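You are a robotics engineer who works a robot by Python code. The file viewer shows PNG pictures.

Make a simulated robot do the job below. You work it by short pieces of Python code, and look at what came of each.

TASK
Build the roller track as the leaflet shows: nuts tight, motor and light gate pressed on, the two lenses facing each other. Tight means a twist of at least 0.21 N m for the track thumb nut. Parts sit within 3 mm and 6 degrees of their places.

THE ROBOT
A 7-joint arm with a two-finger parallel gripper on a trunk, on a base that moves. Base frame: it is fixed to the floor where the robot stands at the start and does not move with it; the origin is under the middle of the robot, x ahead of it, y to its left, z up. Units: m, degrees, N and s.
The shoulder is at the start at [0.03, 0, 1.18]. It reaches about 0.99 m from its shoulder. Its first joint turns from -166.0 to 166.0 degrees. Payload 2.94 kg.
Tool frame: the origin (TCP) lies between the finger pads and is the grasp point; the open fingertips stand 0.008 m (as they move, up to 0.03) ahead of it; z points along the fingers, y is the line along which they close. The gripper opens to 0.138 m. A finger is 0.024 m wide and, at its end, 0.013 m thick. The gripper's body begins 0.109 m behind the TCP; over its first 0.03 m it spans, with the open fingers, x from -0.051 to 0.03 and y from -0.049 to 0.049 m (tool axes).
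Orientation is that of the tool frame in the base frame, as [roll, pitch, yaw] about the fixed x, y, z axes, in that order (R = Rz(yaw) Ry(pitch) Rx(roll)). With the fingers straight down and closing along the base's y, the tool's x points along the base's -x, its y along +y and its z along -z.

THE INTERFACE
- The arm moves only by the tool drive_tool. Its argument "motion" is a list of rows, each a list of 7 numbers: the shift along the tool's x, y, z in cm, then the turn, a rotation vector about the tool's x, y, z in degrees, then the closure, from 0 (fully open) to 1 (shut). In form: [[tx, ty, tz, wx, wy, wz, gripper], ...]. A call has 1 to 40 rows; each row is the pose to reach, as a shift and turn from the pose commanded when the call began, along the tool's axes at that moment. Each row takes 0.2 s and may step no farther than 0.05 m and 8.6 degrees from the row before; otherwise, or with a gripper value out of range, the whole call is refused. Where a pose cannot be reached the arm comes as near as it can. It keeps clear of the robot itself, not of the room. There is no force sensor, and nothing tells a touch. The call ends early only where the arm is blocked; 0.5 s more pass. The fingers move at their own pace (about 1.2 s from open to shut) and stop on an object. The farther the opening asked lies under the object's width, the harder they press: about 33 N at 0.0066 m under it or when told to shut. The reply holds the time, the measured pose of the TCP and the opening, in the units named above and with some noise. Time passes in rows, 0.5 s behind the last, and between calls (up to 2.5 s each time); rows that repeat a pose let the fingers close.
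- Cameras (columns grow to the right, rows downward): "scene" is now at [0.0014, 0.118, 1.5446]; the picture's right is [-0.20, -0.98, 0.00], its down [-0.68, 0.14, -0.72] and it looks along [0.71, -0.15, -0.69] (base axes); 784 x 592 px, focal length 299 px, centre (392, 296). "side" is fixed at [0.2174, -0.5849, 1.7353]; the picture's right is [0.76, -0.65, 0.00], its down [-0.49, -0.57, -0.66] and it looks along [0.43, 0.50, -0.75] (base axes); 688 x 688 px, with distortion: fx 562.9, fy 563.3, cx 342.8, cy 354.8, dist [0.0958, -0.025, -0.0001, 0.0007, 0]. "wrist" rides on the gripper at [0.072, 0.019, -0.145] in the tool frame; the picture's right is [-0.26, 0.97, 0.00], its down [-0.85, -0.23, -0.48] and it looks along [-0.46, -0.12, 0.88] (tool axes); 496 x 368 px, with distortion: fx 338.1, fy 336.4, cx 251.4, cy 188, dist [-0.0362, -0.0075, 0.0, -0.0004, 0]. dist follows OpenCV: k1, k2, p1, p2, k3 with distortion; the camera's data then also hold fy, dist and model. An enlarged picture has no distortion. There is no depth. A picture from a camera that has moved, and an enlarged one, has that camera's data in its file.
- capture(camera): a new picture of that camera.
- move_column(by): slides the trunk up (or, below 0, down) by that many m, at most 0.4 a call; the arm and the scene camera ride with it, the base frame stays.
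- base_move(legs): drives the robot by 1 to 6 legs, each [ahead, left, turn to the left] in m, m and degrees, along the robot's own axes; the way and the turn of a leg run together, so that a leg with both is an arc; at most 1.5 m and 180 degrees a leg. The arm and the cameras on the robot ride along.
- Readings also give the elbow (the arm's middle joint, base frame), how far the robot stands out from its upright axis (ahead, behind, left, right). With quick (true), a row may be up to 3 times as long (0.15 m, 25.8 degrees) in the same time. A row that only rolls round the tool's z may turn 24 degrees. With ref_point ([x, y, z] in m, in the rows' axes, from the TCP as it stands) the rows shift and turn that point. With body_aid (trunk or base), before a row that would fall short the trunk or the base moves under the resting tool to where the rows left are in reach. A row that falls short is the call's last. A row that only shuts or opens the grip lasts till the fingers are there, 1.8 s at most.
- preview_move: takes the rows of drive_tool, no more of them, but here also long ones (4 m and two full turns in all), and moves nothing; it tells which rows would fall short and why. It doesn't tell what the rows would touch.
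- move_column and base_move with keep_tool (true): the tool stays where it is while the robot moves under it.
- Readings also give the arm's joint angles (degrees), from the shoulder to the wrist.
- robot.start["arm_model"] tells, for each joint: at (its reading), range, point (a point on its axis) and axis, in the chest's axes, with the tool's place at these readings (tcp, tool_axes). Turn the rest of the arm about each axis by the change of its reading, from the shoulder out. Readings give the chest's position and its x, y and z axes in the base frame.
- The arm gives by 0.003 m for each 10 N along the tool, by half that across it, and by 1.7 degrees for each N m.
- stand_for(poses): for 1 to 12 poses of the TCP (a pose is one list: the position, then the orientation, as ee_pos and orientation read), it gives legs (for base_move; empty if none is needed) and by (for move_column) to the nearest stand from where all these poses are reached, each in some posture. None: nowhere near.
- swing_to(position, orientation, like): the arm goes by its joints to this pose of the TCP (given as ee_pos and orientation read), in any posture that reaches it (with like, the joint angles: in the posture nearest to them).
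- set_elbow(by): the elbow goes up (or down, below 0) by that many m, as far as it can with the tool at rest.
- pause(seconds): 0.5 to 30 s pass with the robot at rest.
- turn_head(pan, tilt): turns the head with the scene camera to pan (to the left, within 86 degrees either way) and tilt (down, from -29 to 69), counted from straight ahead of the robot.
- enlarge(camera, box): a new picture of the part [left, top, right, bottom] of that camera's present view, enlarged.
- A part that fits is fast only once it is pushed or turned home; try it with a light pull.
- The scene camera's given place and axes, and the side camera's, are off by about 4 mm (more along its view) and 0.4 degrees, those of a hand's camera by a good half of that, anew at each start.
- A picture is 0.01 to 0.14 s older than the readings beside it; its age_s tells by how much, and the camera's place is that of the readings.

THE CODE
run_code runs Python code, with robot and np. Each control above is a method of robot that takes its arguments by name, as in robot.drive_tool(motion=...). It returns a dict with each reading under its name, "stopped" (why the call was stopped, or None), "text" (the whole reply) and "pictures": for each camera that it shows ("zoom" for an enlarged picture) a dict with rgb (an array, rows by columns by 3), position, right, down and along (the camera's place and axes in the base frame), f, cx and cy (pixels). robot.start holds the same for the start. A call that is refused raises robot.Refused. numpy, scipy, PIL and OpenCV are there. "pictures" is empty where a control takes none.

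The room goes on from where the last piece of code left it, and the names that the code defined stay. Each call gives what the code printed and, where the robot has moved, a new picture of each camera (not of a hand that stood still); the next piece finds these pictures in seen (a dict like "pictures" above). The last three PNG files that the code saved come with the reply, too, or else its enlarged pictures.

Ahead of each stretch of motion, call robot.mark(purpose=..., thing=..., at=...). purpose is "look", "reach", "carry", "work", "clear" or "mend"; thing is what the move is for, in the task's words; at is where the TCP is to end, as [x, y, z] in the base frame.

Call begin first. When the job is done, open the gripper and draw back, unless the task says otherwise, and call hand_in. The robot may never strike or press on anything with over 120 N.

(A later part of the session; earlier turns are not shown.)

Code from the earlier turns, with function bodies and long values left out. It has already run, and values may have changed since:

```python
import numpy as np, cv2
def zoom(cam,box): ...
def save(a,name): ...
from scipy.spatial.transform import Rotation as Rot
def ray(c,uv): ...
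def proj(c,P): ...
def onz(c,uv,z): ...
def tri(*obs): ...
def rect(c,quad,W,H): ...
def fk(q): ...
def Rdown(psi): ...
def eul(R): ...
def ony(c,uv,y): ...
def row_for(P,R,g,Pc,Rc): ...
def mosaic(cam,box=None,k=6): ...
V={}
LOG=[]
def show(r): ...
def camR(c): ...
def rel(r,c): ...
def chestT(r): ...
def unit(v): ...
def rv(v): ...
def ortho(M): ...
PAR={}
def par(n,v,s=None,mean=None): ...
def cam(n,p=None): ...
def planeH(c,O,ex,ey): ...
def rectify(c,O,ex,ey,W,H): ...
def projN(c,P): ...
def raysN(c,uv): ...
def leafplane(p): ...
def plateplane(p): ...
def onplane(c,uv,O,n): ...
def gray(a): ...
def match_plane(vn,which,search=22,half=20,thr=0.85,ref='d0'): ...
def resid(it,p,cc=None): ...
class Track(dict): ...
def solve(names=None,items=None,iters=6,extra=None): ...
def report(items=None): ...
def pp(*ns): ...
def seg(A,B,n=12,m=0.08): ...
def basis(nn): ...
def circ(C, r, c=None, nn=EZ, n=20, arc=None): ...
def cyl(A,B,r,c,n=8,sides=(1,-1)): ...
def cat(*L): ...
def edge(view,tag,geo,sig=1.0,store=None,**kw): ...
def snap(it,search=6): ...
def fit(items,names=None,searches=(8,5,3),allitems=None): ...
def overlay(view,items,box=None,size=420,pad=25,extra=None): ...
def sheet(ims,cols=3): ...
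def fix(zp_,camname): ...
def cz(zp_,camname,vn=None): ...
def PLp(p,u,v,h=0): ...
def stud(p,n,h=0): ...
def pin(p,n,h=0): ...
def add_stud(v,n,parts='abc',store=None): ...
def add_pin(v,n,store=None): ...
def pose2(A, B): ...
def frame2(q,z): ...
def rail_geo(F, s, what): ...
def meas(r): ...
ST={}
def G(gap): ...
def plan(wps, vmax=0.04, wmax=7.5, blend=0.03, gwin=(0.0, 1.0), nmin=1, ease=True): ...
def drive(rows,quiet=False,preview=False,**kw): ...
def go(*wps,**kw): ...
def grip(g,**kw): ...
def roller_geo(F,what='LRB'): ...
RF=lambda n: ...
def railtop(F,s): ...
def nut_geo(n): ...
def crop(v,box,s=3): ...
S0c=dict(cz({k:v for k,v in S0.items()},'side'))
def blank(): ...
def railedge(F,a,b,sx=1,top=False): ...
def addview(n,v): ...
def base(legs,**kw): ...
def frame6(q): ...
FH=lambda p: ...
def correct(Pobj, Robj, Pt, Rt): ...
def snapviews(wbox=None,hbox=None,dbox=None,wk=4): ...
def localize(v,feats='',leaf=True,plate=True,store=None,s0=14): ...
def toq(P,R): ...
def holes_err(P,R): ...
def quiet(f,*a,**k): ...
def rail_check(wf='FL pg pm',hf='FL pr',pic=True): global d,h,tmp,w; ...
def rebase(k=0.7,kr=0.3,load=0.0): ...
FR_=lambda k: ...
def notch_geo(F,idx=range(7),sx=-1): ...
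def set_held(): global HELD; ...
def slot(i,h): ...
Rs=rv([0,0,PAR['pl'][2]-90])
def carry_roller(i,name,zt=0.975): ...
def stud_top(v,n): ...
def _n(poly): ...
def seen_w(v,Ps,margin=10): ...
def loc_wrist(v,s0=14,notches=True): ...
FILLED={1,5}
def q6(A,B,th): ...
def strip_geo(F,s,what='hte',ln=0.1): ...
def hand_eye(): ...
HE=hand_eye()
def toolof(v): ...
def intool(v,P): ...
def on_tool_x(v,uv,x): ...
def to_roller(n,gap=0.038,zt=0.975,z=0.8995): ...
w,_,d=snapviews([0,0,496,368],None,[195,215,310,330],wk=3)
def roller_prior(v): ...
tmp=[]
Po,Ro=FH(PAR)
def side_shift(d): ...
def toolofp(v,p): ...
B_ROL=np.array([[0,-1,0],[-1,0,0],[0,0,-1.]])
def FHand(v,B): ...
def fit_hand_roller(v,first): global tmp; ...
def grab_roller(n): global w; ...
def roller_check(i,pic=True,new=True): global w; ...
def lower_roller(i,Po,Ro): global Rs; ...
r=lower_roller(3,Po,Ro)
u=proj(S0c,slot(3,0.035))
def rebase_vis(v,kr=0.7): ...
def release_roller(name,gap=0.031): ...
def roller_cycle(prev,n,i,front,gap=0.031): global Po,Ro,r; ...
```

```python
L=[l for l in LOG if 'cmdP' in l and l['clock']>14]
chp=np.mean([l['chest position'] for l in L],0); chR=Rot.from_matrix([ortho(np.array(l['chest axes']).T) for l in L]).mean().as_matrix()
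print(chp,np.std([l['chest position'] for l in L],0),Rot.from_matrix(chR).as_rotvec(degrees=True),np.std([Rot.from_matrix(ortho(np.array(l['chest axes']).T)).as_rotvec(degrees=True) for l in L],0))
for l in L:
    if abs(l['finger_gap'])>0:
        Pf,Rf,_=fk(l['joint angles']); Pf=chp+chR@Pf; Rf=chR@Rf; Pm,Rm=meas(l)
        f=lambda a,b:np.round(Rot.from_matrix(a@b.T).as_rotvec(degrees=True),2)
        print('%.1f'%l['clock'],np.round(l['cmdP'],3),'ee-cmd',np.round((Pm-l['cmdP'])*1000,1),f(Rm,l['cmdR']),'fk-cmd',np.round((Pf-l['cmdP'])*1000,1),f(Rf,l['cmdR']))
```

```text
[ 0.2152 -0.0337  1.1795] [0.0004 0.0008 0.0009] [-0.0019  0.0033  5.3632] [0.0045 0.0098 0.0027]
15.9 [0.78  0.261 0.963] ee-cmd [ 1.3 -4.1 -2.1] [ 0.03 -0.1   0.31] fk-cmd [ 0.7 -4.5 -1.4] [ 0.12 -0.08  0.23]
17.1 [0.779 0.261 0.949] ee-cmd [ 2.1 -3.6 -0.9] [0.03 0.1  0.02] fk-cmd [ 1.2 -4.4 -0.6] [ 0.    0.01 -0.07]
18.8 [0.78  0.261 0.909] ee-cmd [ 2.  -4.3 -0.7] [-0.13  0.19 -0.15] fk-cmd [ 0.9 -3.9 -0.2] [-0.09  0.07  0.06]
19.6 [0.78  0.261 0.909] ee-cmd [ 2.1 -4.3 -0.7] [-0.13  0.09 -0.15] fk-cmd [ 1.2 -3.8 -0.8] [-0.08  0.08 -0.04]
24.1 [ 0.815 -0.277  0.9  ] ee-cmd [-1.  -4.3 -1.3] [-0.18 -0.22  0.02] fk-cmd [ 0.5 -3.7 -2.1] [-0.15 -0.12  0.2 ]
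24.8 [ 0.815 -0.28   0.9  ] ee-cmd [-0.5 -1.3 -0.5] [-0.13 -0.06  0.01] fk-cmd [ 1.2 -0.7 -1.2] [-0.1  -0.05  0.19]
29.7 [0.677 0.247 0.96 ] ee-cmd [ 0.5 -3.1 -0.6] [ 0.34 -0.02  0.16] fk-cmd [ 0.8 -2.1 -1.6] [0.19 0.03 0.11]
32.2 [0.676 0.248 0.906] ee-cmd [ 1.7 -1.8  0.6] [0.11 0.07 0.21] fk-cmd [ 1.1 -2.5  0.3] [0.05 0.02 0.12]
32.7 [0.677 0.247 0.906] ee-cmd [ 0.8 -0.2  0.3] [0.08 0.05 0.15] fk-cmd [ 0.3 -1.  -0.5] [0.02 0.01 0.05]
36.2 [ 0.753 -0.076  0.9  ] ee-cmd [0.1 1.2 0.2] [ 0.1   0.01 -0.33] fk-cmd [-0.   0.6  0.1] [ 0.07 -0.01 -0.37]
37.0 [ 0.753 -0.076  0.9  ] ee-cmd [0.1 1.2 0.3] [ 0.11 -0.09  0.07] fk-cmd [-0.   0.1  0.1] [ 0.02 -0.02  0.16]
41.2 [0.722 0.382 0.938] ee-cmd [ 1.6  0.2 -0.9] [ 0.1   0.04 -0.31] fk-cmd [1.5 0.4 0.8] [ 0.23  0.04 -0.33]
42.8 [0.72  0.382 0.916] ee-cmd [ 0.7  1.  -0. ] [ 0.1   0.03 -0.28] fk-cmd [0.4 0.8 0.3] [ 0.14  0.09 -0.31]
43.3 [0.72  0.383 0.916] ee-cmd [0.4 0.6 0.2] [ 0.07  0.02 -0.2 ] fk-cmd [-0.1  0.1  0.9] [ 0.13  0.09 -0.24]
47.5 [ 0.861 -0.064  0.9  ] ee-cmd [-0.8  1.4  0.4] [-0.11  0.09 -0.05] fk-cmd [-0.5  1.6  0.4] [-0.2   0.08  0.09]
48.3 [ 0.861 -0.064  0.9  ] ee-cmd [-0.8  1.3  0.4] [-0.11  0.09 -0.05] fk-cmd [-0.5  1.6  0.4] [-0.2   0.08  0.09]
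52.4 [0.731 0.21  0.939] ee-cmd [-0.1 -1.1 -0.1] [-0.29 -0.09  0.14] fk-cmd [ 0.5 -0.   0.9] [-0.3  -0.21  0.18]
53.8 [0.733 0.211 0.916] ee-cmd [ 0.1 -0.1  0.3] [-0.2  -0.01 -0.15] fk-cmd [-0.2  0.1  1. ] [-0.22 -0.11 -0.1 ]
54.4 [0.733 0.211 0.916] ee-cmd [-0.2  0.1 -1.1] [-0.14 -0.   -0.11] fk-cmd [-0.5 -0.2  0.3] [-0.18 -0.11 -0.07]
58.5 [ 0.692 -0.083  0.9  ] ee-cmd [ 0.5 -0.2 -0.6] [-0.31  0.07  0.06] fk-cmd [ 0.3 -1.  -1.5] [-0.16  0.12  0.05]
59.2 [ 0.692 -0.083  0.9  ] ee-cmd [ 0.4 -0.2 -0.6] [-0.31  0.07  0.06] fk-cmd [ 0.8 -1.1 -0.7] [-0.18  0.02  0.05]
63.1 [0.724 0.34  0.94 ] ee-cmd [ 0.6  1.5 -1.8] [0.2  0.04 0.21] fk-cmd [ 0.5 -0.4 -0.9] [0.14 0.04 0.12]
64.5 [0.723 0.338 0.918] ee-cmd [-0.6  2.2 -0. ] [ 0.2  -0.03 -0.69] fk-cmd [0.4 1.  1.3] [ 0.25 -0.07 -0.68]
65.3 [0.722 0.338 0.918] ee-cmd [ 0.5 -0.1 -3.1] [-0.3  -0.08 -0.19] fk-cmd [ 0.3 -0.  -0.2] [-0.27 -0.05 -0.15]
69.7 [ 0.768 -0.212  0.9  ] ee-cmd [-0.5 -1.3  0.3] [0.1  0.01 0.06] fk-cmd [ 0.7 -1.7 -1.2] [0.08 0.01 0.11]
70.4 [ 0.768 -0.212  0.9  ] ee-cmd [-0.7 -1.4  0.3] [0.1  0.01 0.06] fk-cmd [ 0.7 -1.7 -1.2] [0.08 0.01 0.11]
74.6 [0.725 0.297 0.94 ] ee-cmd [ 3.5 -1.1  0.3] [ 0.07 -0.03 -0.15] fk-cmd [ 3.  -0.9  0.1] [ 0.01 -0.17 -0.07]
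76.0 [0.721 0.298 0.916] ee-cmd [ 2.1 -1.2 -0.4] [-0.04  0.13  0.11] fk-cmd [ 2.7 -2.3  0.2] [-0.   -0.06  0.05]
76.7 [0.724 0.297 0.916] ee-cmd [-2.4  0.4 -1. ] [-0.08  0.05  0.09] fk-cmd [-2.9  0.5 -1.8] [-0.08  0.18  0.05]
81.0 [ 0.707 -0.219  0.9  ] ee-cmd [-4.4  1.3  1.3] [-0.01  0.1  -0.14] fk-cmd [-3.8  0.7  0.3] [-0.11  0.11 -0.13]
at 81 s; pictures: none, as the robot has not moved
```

```python
ST['P']=ST['P']+[-0.0037,0.0012,0.0]; ST['R']=rv([-0.05,0.12,-0.11])@ST['R']
def centre_on_roller(n):
    global w,tmp
    w,_,_=snapviews([150,20,350,270],None,None,wk=3)
    q=PAR['r_'+n]; Pt_,Rt_=toolof(w); P_=Rt_.T@(np.r_[q[:2],PAR['zt'][0]+PAR['rolz'][0]]-Pt_)
    par('hand',np.r_[P_,0,0,0],[.002,.002,.001,.01,.3,.3]); tmp=[]; edge(w,'held',roller_geo(FHand(w,B_ROL),'LR'),store=tmp)
    fit(tmp,['hand'],(10,7,5,3)); print('roller in tool',PAR['hand'],'expected',P_,int((tmp[0]['w']>0.3).sum()))
    return PAR['hand'][:3]-[0,-0.0005,0.0235]
e=centre_on_roller('sc'); blank()
assert abs(e[1])<0.006
e[0]=0; e[2]=np.clip(e[2],-0.001,0.001)
robot.mark(purpose='reach',thing='steel roller',at=[float(x) for x in ST['P']+ST['R']@e])
r=go((ST['P']+ST['R']@e,ST['R'],ST['g']))
r=grab_roller('sc')
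r=carry_roller(4,'steel roller')
Po,Ro=roller_check(4,pic=False)
assert np.linalg.norm(Po-slot(4,0.045))<0.006
r=lower_roller(4,Po,Ro); FILLED.add(4)
u=proj(S0c,slot(4,0.035)); save(zoom('side',[u[0]-40,u[1]-40,u[0]+40,u[1]+40]),'z.png')
```

```text
roller in tool [ 0.0002 -0.0034  0.025   0.     -0.0236 -0.1891] expected [ 0.0017 -0.0031  0.0257] 26
t 81.4 P [ 0.706  -0.2195  0.9014] dP mm [ 0.1 -1.8  1.9] dR [-0.06 -0.03 -0.03] gap 0.032 q [30.3, 40.5, 3.8, 102.4, -4.4, 37.2, -114.8] chestz 1.1799
t 82.2 P [ 0.7067 -0.2185  0.9006] dP mm [ 0.8 -0.8  1.1] dR [-0.06 -0.03  0.07] gap 0.0243 q [30.3, 40.7, 3.8, 102.4, -4.4, 37.1, -114.8] chestz 1.1798
in hand [ 0.     -0.0005  0.0234 -0.      0.0075 -0.1252] edges 26 res 0.08
t 86.3 P [0.7301 0.2533 0.9385] dP mm [ 0.5 -0.7 -0.4] dR [-0.04  0.06  0.04] gap 0.0243 q [-34.2, 44.8, -13.4, 86.8, 12.1, 49.6, 18.6] chestz 1.1796
w21 8 0 [ 0.0007  0.0002 -0.0001 -0.1349  0.0535  0.0876] [0.0002 0.0002 0.0001 0.0502 0.04   0.0224]
w21 leaf 16 med|r| 0.14; w21 BRt 10 med|r| 0.17; w21 pra 11 med|r| 0.18; w21 sba 15 med|r| 0.08; w21 rBn 9 med|r| 0.58; 
in hand [-0.0002 -0.0006  0.0234 -0.      0.1465 -0.204 ] edges 26 res 0.35
axle end - slot (depth, along, up) mm [ 1.7 -0.  21.6]
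axle end - slot (depth, along, up) mm [ 1.7 -0.  21.9]
[ -1.6  -0.1 -22. ]
t 87.7 P [0.7283 0.2537 0.9158] dP mm [ 0.3 -0.3 -1.1] dR [-0.03 -0.2   0.15] gap 0.0243 q [-33.9, 46.8, -12.8, 87.5, 12.5, 47.1, 18.3] chestz 1.1796
at 88 s; pictures: scene, wrist, side, z.png
```

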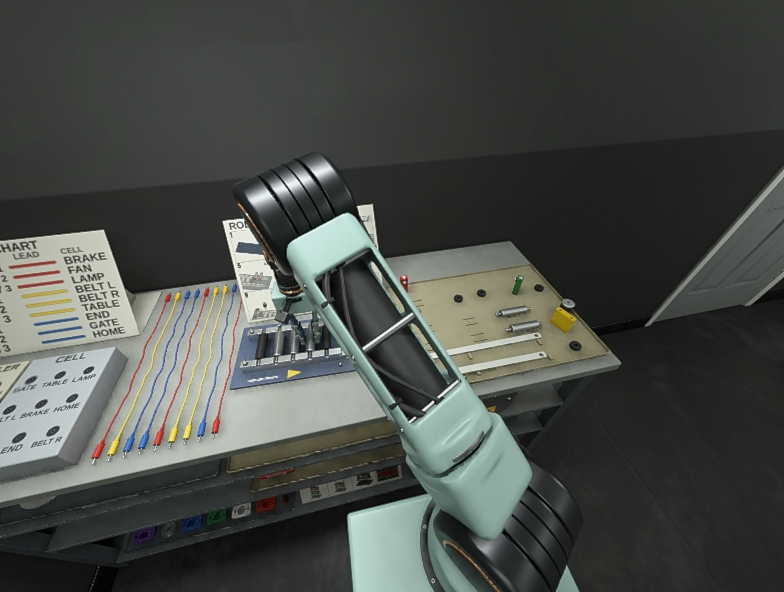

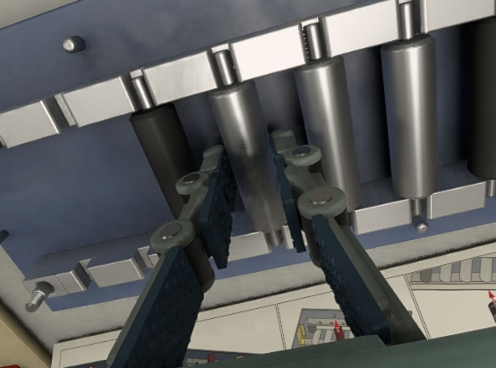

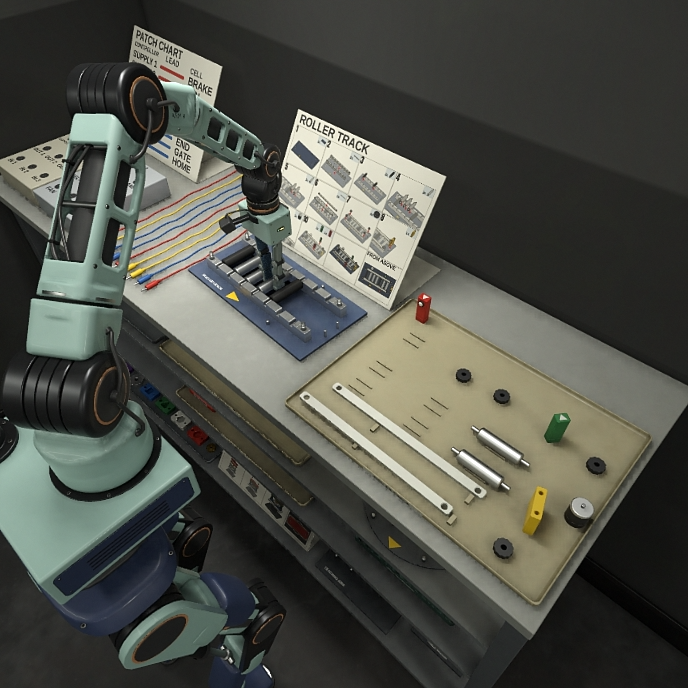

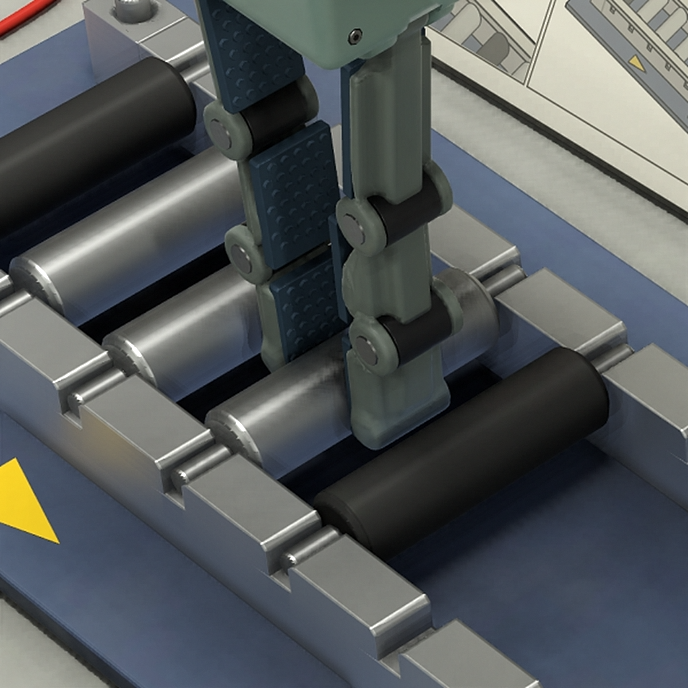

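```python
def release_roller(name,gap=0.031):
    robot.mark(purpose='clear',thing=name,at=[float(ST['P'][0]),float(ST['P'][1]),0.975])
    return grip(G(gap))
roller_cycle('steel roller','sd',6,False,gap=0.030)
```

```text
t 88.3 P [0.7283 0.2537 0.9158] dP mm [ 0.3 -0.3 -1.1] dR [-0.03 -0.2   0.15] gap 0.0298 q [-33.8, 46.8, -12.8, 87.4, 12.5, 47.1, 18.3] chestz 1.1796
t 93.1 P [ 0.7833 -0.3508  0.9011] dP mm [-0.1 -1.8  1.1] dR [-0.3  -0.03  0.35] gap 0.0379 q [38.0, 56.9, 3.7, 68.3, -4.1, 54.7, -124.9] chestz 1.1795
t 93.8 P [ 0.7832 -0.3508  0.9012] dP mm [-0.2 -1.8  1.2] dR [-0.3  -0.03  0.25] gap 0.0239 q [38.1, 56.9, 3.7, 68.4, -4.1, 54.6, -124.8] chestz 1.1795
in hand [-0.0029 -0.0005  0.0251  0.      0.1529  0.0004] edges 25 res 0.10
t 97.8 P [0.7342 0.168  0.9377] dP mm [ 0.7 -0.7 -1.6] dR [0.19 0.08 0.01] gap 0.0239 q [-26.2, 40.2, -13.0, 95.8, 12.0, 44.9, 9.8] chestz 1.1795
w23 6 0 [ 0.0008 -0.0004 -0.0005 -0.0552 -0.0037  0.0155] [0.0003 0.0003 0.0001 0.058  0.0564 0.0279]
w23 leaf 12 med|r| 0.16; w23 FRt 10 med|r| 0.37; w23 sfa 15 med|r| 0.29; w23 sba 15 med|r| 0.13; 
in hand [-0.0031 -0.0005  0.0252 -0.      0.1859 -0.138 ] edges 26 res 0.20
axle end - slot (depth, along, up) mm [ 3.2  0.5 19.7]
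axle end - slot (depth, along, up) mm [ 3.2  0.1 20.1]
[ -3.1  -0.5 -20.1]
t 99.4 P [0.7307 0.1677 0.9191] dP mm [ 0.3 -0.5 -0.1] dR [-0.31  0.02 -0.08] gap 0.0239 q [-26.4, 42.0, -12.7, 96.5, 12.0, 42.8, 9.9] chestz 1.1795
at 99 s; pictures: scene, wrist, side, z.png
```

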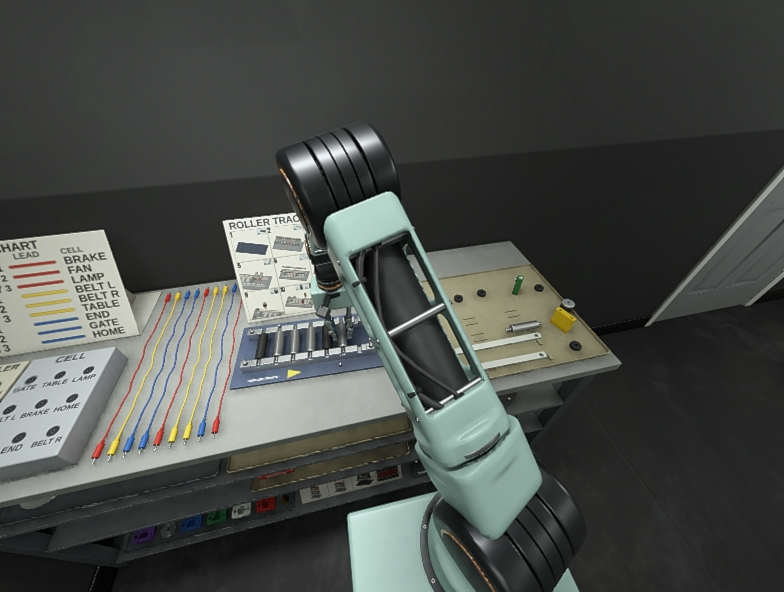

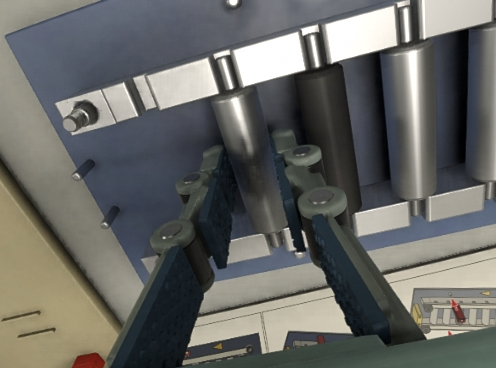

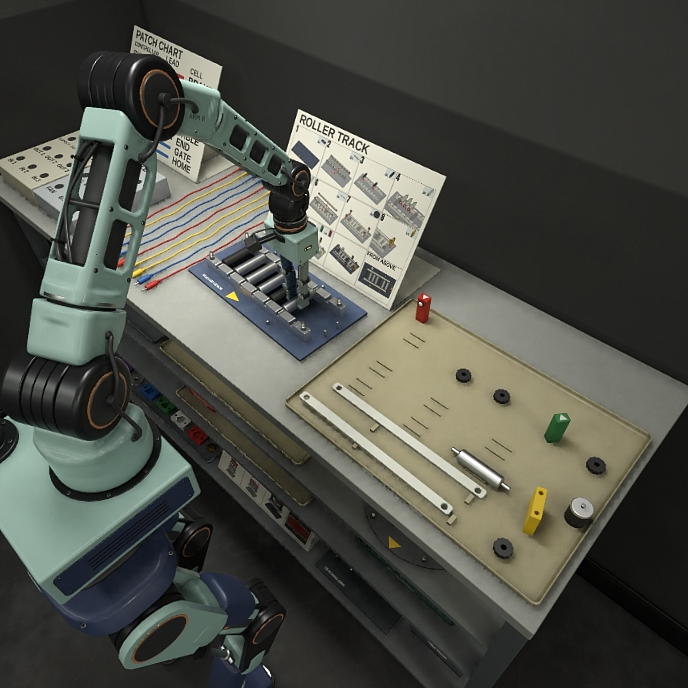

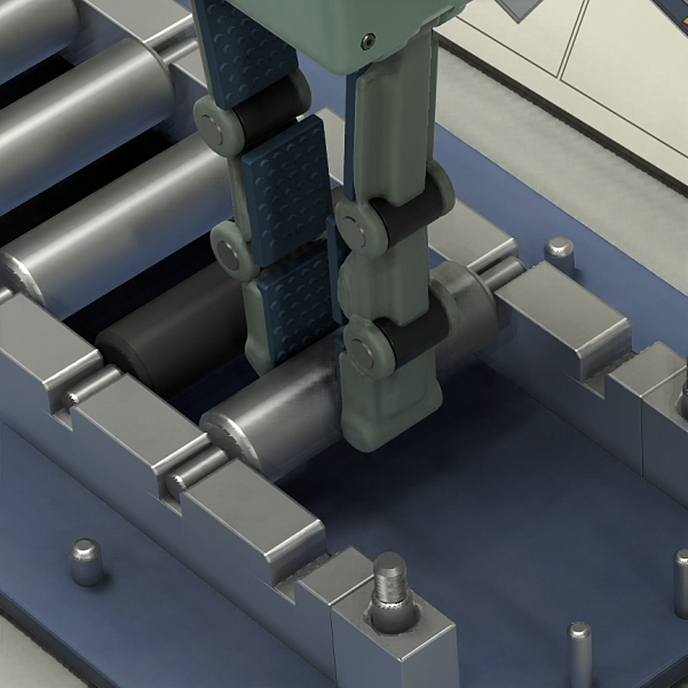

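```python
blank()
release_roller('steel roller',0.0315)
r=to_roller('se',gap=0.031,z=0.8995)
assert abs(ST['dP'][0])<0.0025
r=grab_roller('se')
r=carry_roller(7,'steel roller')
Po,Ro=roller_check(7,pic=False)
assert np.linalg.norm(Po-slot(7,0.045))<0.006
r=lower_roller(7,Po,Ro); FILLED.add(7)
u=proj(S0c,slot(7,0.035)); save(zoom('side',[u[0]-40,u[1]-40,u[0]+40,u[1]+40]),'z.png')
```

```text
t 100.0 P [0.7308 0.1676 0.919 ] dP mm [ 0.4 -0.6 -0.2] dR [-0.3  -0.08 -0.08] gap 0.0314 q [-26.3, 42.0, -12.7, 96.5, 12.0, 42.8, 9.9] chestz 1.1795
t 104.1 P [ 0.7231 -0.3572  0.9003] dP mm [ 1.2 -1.2  0.8] dR [ 0.11 -0.09  0.01] gap 0.0308 q [41.6, 50.0, 2.7, 82.8, -2.7, 47.3, -129.1] chestz 1.1791
t 104.9 P [ 0.723  -0.3574  0.9001] dP mm [ 1.1 -1.4  0.6] dR [ 0.11 -0.09  0.01] gap 0.0239 q [41.6, 50.0, 2.7, 82.8, -2.7, 47.2, -129.1] chestz 1.18
in hand [-0.0024 -0.0005  0.0236 -0.      0.0781 -0.1809] edges 26 res 0.14
t 109.4 P [0.7361 0.1264 0.9416] dP mm [0.  0.6 1. ] dR [0.29 0.18 0.19] gap 0.0239 q [-22.5, 38.9, -13.9, 98.2, 13.0, 44.5, 4.0] chestz 1.179
w25 6 0 [ 0.0007 -0.0006 -0.0006 -0.0486  0.0011  0.1065] [0.0002 0.0003 0.0002 0.0606 0.0522 0.0322]
w25 leaf 12 med|r| 0.28; w25 FRt 10 med|r| 0.23; w25 sfa 15 med|r| 0.16; 
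in hand [-0.0017 -0.0004  0.0229  0.     -0.0514 -0.2665] edges 26 res 0.12
axle end - slot (depth, along, up) mm [ 1.6  1.  24.9]
axle end - slot (depth, along, up) mm [ 1.6  1.3 24.8]
[ -1.6  -1.3 -25. ]
t 110.8 P [0.7356 0.1247 0.9158] dP mm [1.1 0.2 0.2] dR [ 0.1  -0.01  0.17] gap 0.0239 q [-21.9, 41.2, -13.2, 99.0, 13.7, 41.2, 3.8] chestz 1.179
at 111 s; pictures: scene, wrist, side, z.png
```

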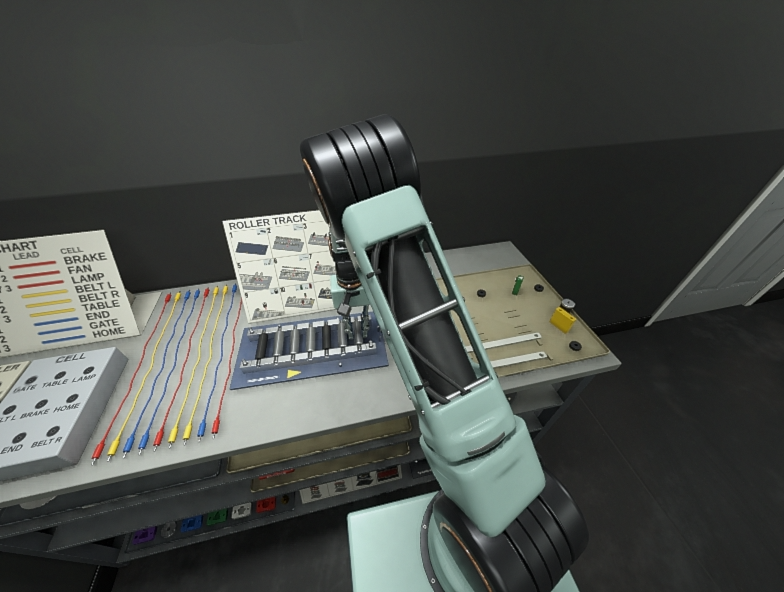

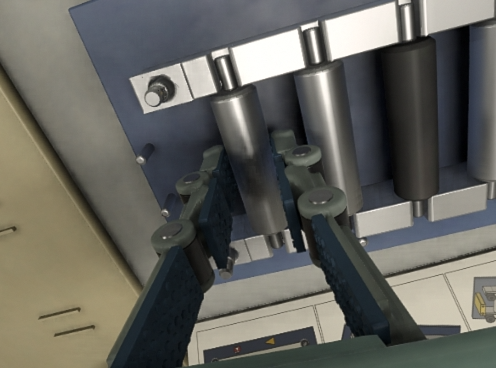

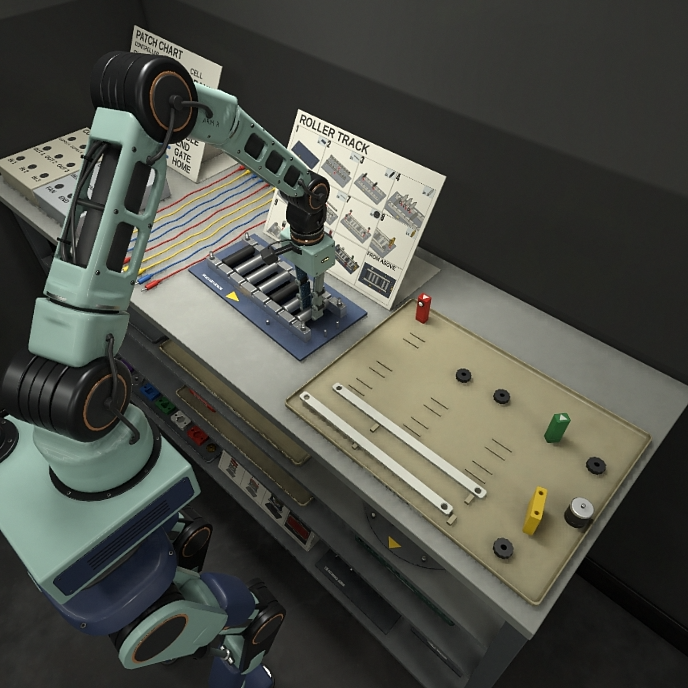

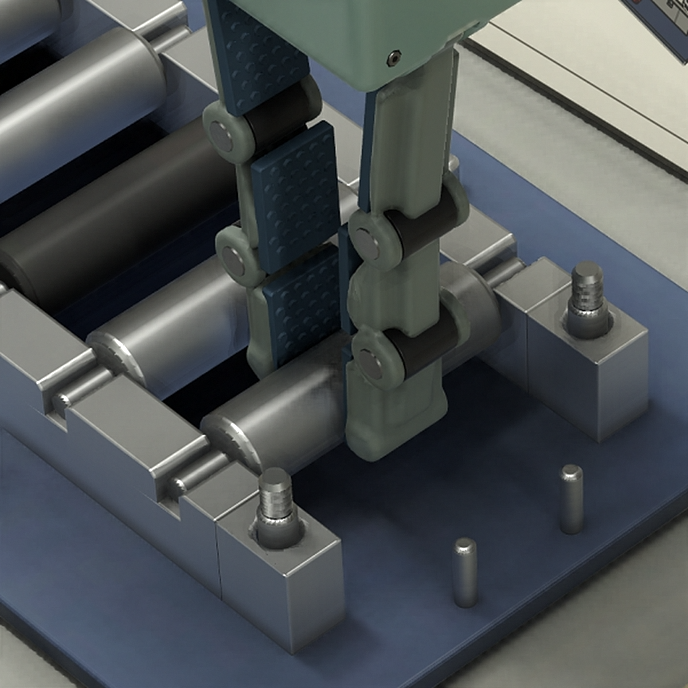

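```python
_,h,d=snapviews(None,[400,290,545,395],[330,375,500,535])
O,R=frame6(PAR['strA']); zt=PAR['zt'][0]
def top_view(v,O,R,z,xr,yr,res=0.0002):
    W_,H_=int((yr[1]-yr[0])/res),int((xr[1]-xr[0])/res)
    ex=-unit(np.r_[R[:2,1],0]); ey=-unit(np.r_[R[:2,0],0]); O2=np.r_[O[:2],z]-ex*yr[1]-ey*xr[1]
    im=rectify(cam(v),O2,ex*res,ey*res,W_,H_)[0].copy()
    for y in np.arange(np.ceil(yr[0]*100),yr[1]*100): 
        u=int((yr[1]-y/100)/res); cv2.line(im,(u,0),(u,8),(255,0,0)); cv2.putText(im,'%d'%y,(u-6,20),0,0.35,(255,0,0))
    for x in np.arange(np.ceil(xr[0]*100),xr[1]*100):
        u=int((xr[1]-x/100)/res); cv2.line(im,(0,u),(8,u),(255,0,0)); cv2.putText(im,'%d'%x,(10,u+4),0,0.35,(255,0,0))
    return im
save(top_view(d,O,R,zt,(-0.10,0.06),(-0.10,0.10)),'a.png')
save(top_view(h,O,R,zt,(-0.10,0.06),(-0.10,0.10)),'b.png')
save(zoom('side',[385,395,445,455]),'c.png')
```

```text
at 111 s; pictures: a.png, b.png, c.png
```

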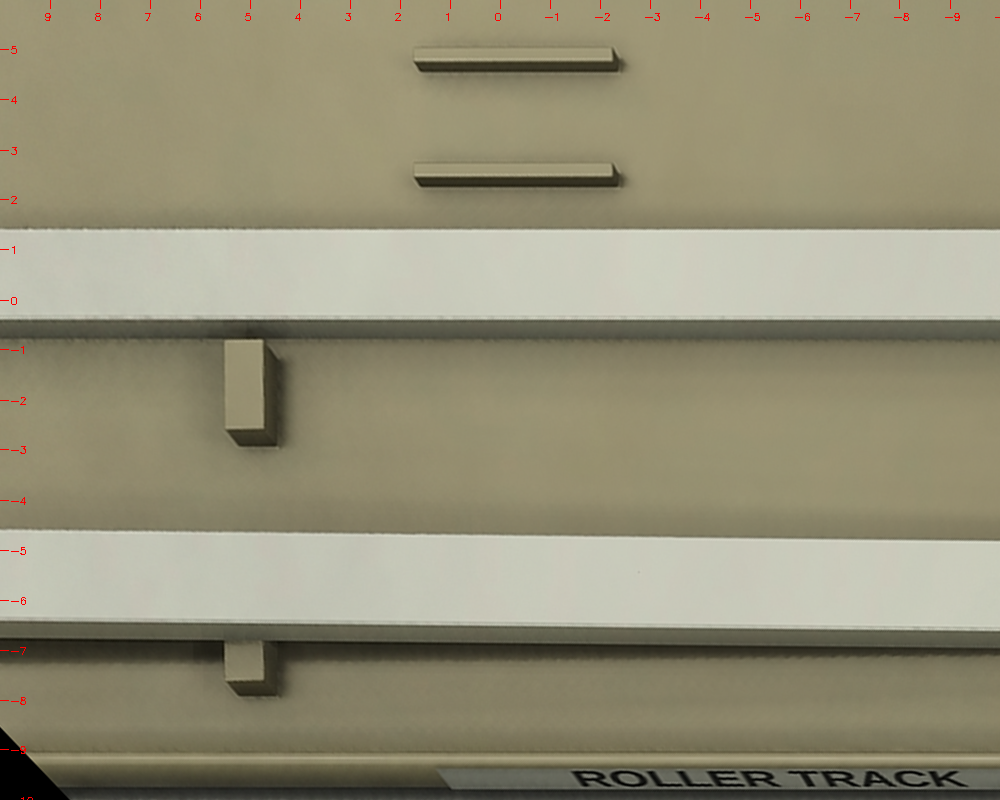

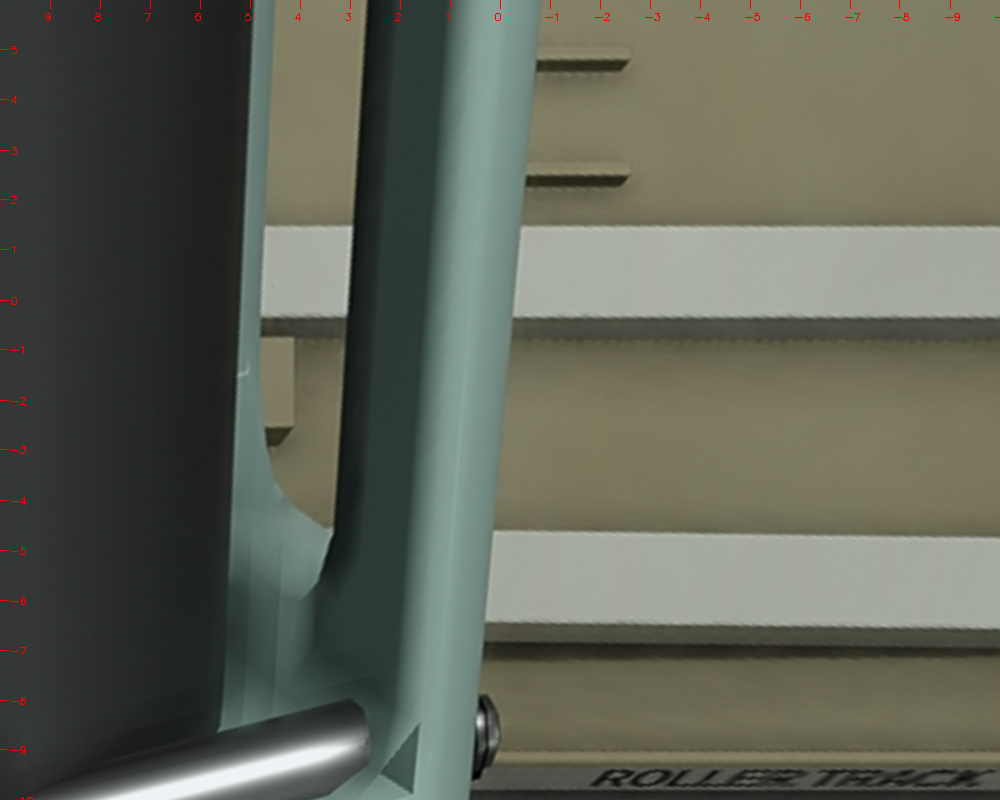

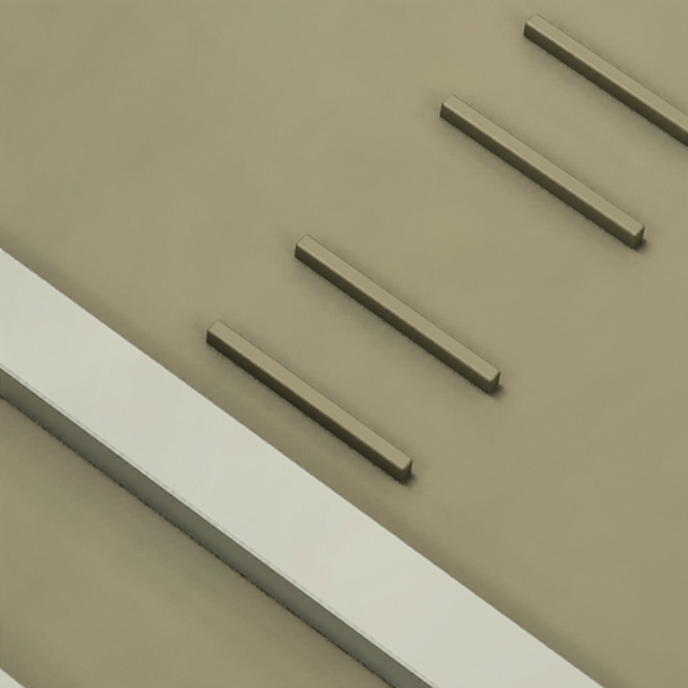

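```python
dq=d; _,_,d=snapviews(None,None,[290,370,500,535])
oldA,oldB=PAR['strA'].copy(),PAR['strB'].copy()
par('strd',[0.009,0.172,0.006,0.0063,0.0055,0.0013],[.0002,.0005,.0002,.001,.001,.0005])
def strip_geo2(F,s,ln=0.15,bottom=True):
    def g(p,c):
        O,R=F(p); w_,L,hh,ro,ri,ch=p['strd']; W=lambda x,y,z:O+R@np.array([x,y,z]); o=[]
        o.append(seg(W(w_,s*(L-0.005),hh-0.0002),W(w_,s*(L-ln),hh-0.0002),10,0))
        o.append(seg(W(-w_,s*(L-0.005),hh-0.0002),W(-w_,s*(L-ln),hh-0.0002),10,0))
        o.append(circ(W(0,s*p['st'][1],hh-0.001),ri,c,nn=R[:,2],n=7,arc=(180,60)))
        o.append(circ(W(0,s*p['st'][1],hh),ro,c,nn=R[:,2],n=5,arc=(0,40)))
        if s==1: o.append(seg(W(-0.005,s*L,hh-0.0002),W(0.005,s*L,hh-0.0002),5,0))
        return cat(*o)
    return g
par('strA',np.r_[oldA[:2],zt+0.0003,0,0,oldA[5]],[.005,.005,.0003,.02,.02,1])
par('strB',np.r_[oldB[:2],zt+0.007,2.35,0,oldB[5]],[.005,.005,.001,.5,.02,1])
ns=[]
for k in('strA','strB'):
    F=lambda p,k=k:frame6(p[k])
    for s,e in((1,'L'),(-1,'R')): edge(d,k+e,strip_geo2(F,s),store=ns)
for v in('h1','w1','h0','w0'): edge(v,'strBL',strip_geo2(lambda p:frame6(p['strB']),1,ln=0.04),store=ns)
fit(ns,['strA','strB','strd'],(7,5,4,3,3)); pp('strA','strB','strd','zt'); print(oldA,oldB); report(ns)
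save(sheet([overlay(it['view'],[it],size=330,box=(lambda u:[u[0]-45,u[1]-45,u[0]+45,u[1]+45])(projN(cam(it['view']),(lambda O,R:O+R@[0,0.158*(1 if it['tag'][-1]=='L' else -1),0.004])(*frame6(PAR[it['tag'][:4]]))[None])[0])) for it in ns],4),'a.png')
```

```text
strA [ 0.6725 -0.2201  0.8659  0.0046 -0.0002  6.3344] +- [0.0002 0.0002 0.0003 0.0197 0.02   0.0255]
strB [ 0.6064 -0.2036  0.8726  2.0693 -0.0002  6.7675] +- [0.0002 0.0001 0.0005 0.1516 0.02   0.078 ]
strd [0.009  0.1729 0.0061 0.0059 0.0054 0.0013] +- [0.     0.0001 0.0002 0.0001 0.0001 0.0005]
zt [0.8654] +- [0.0017]
[ 0.6709 -0.2194  0.8664  0.0628  0.1441  6.3555] [ 0.6075 -0.2027  0.8704  2.9828  0.0397  7.2498]
d27 strAL 37 med|r| 0.09; d27 strAR 32 med|r| 0.05; d27 strBL 37 med|r| 0.09; d27 strBR 32 med|r| 0.14; h1 strBL 37 med|r| 0.26; w1 strBL 37 med|r| 0.11; h0 strBL 37 med|r| 0.15; w0 strBL 37 med|r| 0.16;
at 111 s; pictures: a.png
```

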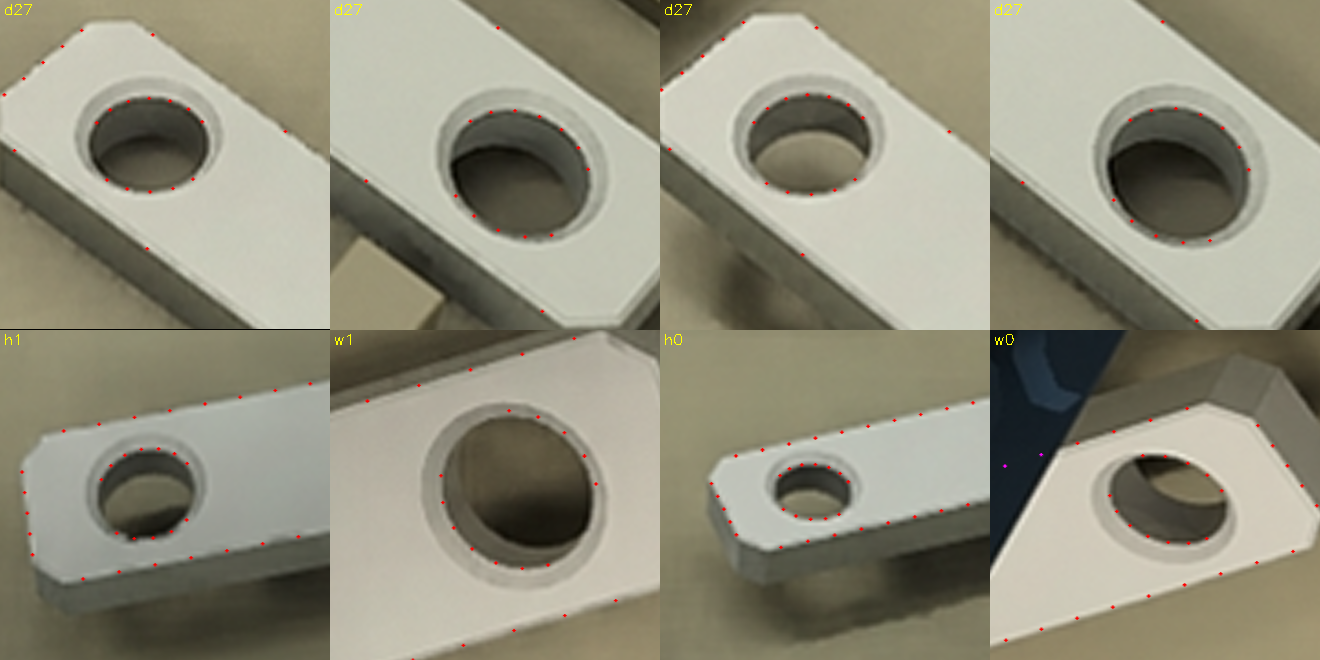

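```python
release_roller('steel roller',0.0315)
O,R=frame6(PAR['strA']); g_=O+R@[0,-0.0645,0]; tgt=np.array([g_[0],g_[1]+0.001,0.8940]); Rg=Rdown(90+PAR['strA'][5])
robot.mark(purpose='reach',thing='cover strip',at=[float(x) for x in tgt])
r=go((np.r_[ST['P'][:2],0.975],ST['R'],ST['g']),(np.r_[tgt[:2],0.965],Rg,ST['g']),(tgt,Rg,ST['g']),blend=0.035)
w,h,d=snapviews([100,0,496,368],None,[300,370,500,535],wk=3)
u=proj(S0c,tgt-[0,0,0.02]); save(zoom('side',[u[0]-35,u[1]-35,u[0]+35,u[1]+35]),'z.png')
```

```text
t 111.6 P [0.7355 0.1251 0.9153] dP mm [ 1.   0.6 -0.3] dR [-0.1  -0.02  0.17] gap 0.0319 q [-22.2, 41.3, -13.4, 99.0, 13.5, 41.1, 4.1] chestz 1.179
t 115.5 P [ 0.6797 -0.2841  0.8928] dP mm [ 0.1 -0.9 -1.2] dR [-0.01  0.1   0.07] gap 0.0317 q [38.2, 42.0, 3.5, 101.2, -4.0, 37.1, -123.5] chestz 1.179
at 116 s; pictures: scene, wrist, side, z.png
```

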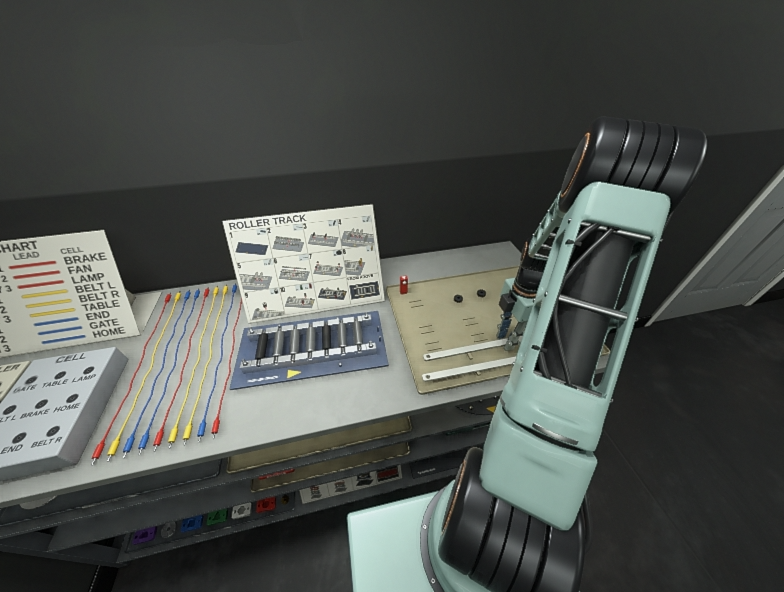

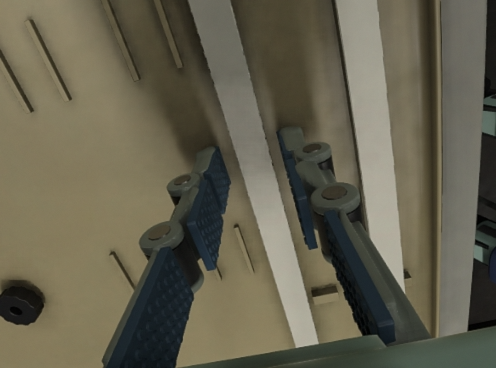

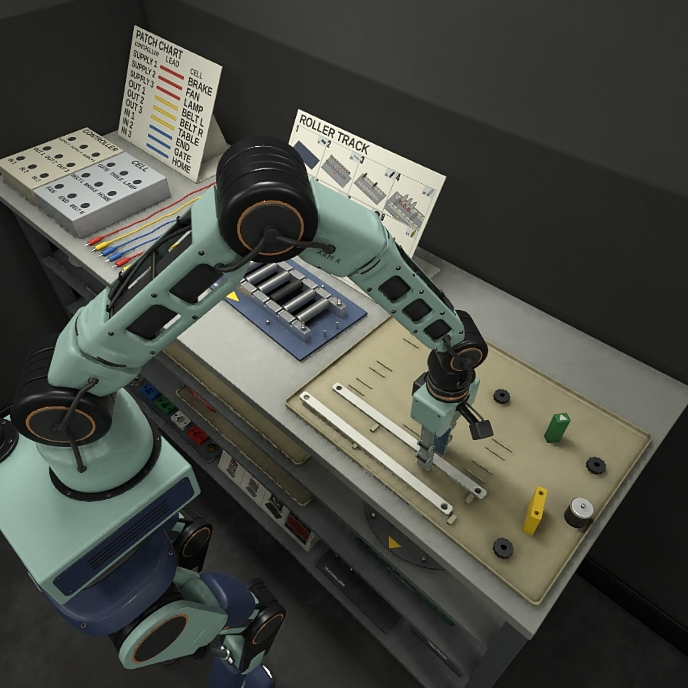

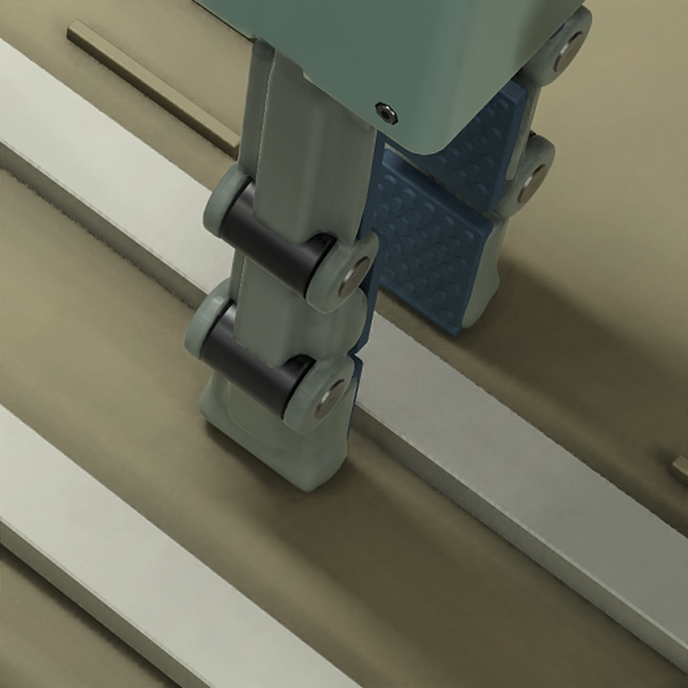

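```python
r=grip(1.0)
w,h,d=snapviews([160,0,496,368],None,[300,370,500,535],wk=3); blank()
def strip_edges(F,y0,y1,n=14):
    def g(p,c):
        O,R=F(p); w_,L,hh=p['strd'][:3]; W=lambda x,y,z:O+R@np.array([x,y,z])
        return cat(*[seg(W(k*w_,y0,hh-0.0002),W(k*w_,y1,hh-0.0002),n,0) for k in(1,-1)])
    return g
A_=PAR['strA']; par('held',A_,[.003,.003,.0002,.02,.02,1]); tmp=[]
for s,e in((1,'L'),(-1,'R')): edge(d,e,strip_geo2(FH,s,ln=0.06),store=tmp)
fit(tmp,['held'],(6,4,3)); pp('held'); report(tmp)
nn=[edge(w,'strB',strip_edges(lambda p:frame6(p['strB']),-0.15,0.0),store=[])]
O,R=FH(PAR); Pt_,Rt_=toolof(w); print('strip origin in tool (nominal view)',Rt_.T@(O-Pt_))
par('hand',np.r_[Rt_.T@(O-Pt_),0,0,0],[.0001,.001,.001,.01,.3,.3]); t_=[]
edge(w,'e1',strip_edges(FHand(w,B_ROL),-0.14,-0.085),store=t_); edge(w,'e2',strip_edges(FHand(w,B_ROL),-0.03,0.08),store=t_)
fit(t_,['hand'],(8,5,3)); pp('hand'); report(t_)
save(overlay(w,t_,box=[0,0,1010,1110],size=600),'z.png')
```

```text
t 116.3 P [ 0.6796 -0.2842  0.8935] dP mm [-0.  -1.  -0.5] dR [ 0.   -0.    0.17] gap 0.018 q [38.2, 42.0, 3.5, 101.2, -4.0, 36.9, -123.5] chestz 1.1789
held [ 0.6719 -0.22    0.8659  0.0069 -0.0005  6.0414] +- [0.0001 0.0002 0.0002 0.0198 0.02   0.0262]
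d29 L 37 med|r| 0.35; d29 R 32 med|r| 0.63; 
strip origin in tool (nominal view) [-0.0654  0.0001  0.0277]
hand [-0.0654 -0.0001  0.0274  0.     -0.2434 -0.285 ] +- [0.0001 0.0001 0.0005 0.01   0.2328 0.0342]
w29 e1 28 med|r| 0.17; w29 e2 28 med|r| 0.26;
at 116 s; pictures: scene, wrist, side, z.png
```

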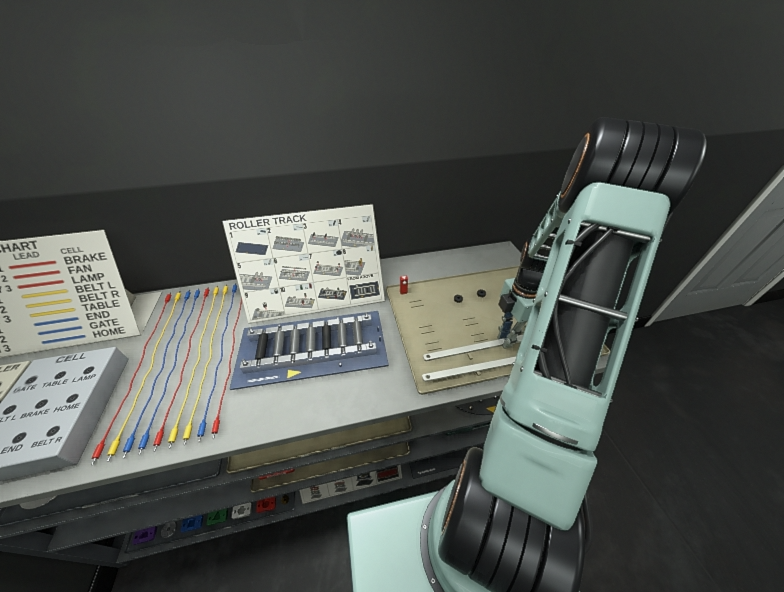

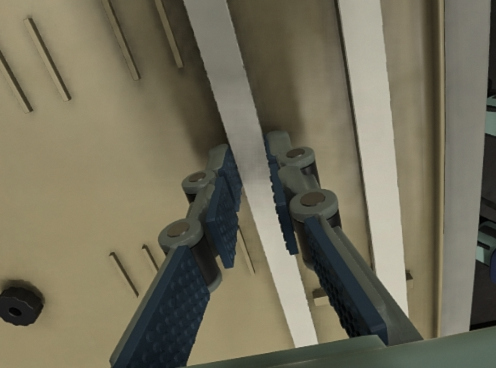

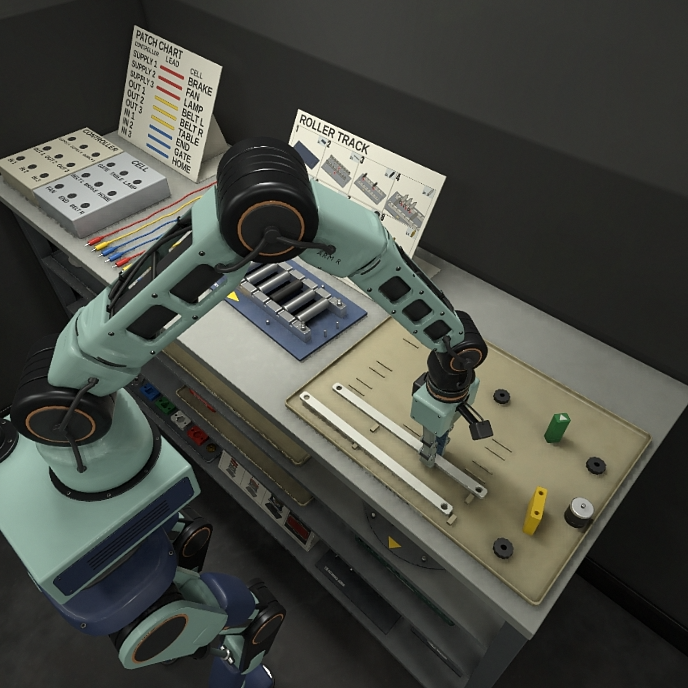

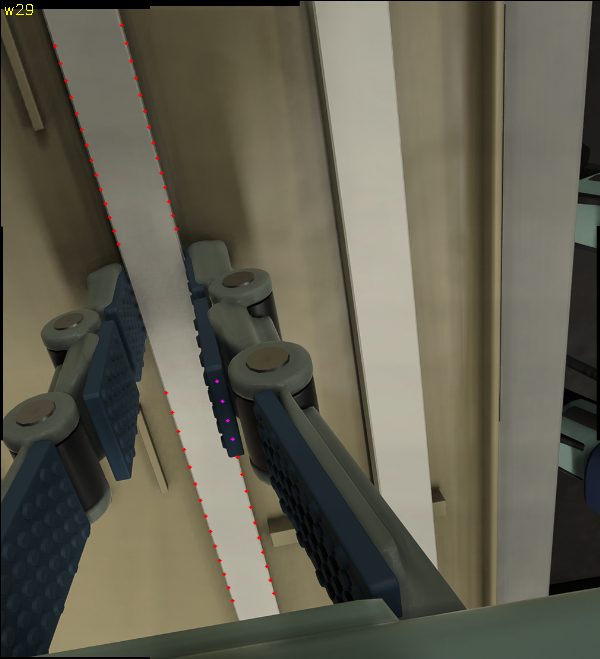

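```python
Po,Ro=FH(PAR); Rt=rv([0,0,PAR['pl'][2]]); BK='B'
Pt=PLp(PAR,PAR['st'][0],0,0.046+0.011); Pc,Rc=correct(Po,Ro,Pt,Rt); print(Pt,Pc)
robot.mark(purpose='carry',thing='cover strip',at=[float(Pc[0]),float(Pc[1]),0.928])
r=go((np.r_[ST['P'][:2],0.98],ST['R'],1),(np.r_[Pc[:2],0.98],Rc,1),(Pc,Rc,1),vmax=0.035,blend=0.025)
```

```text
[0.7812 0.2564 0.9281] [0.7861 0.193  0.9561]
t 120.8 P [0.7876 0.1948 0.955 ] dP mm [ 1.5  1.8 -1.1] dR [ 0.12 -0.19 -0.02] gap 0.018 q [-12.2, 46.3, 7.7, 79.9, -6.7, 54.0, -66.8] chestz 1.1788
at 121 s; pictures: scene, wrist, side
```

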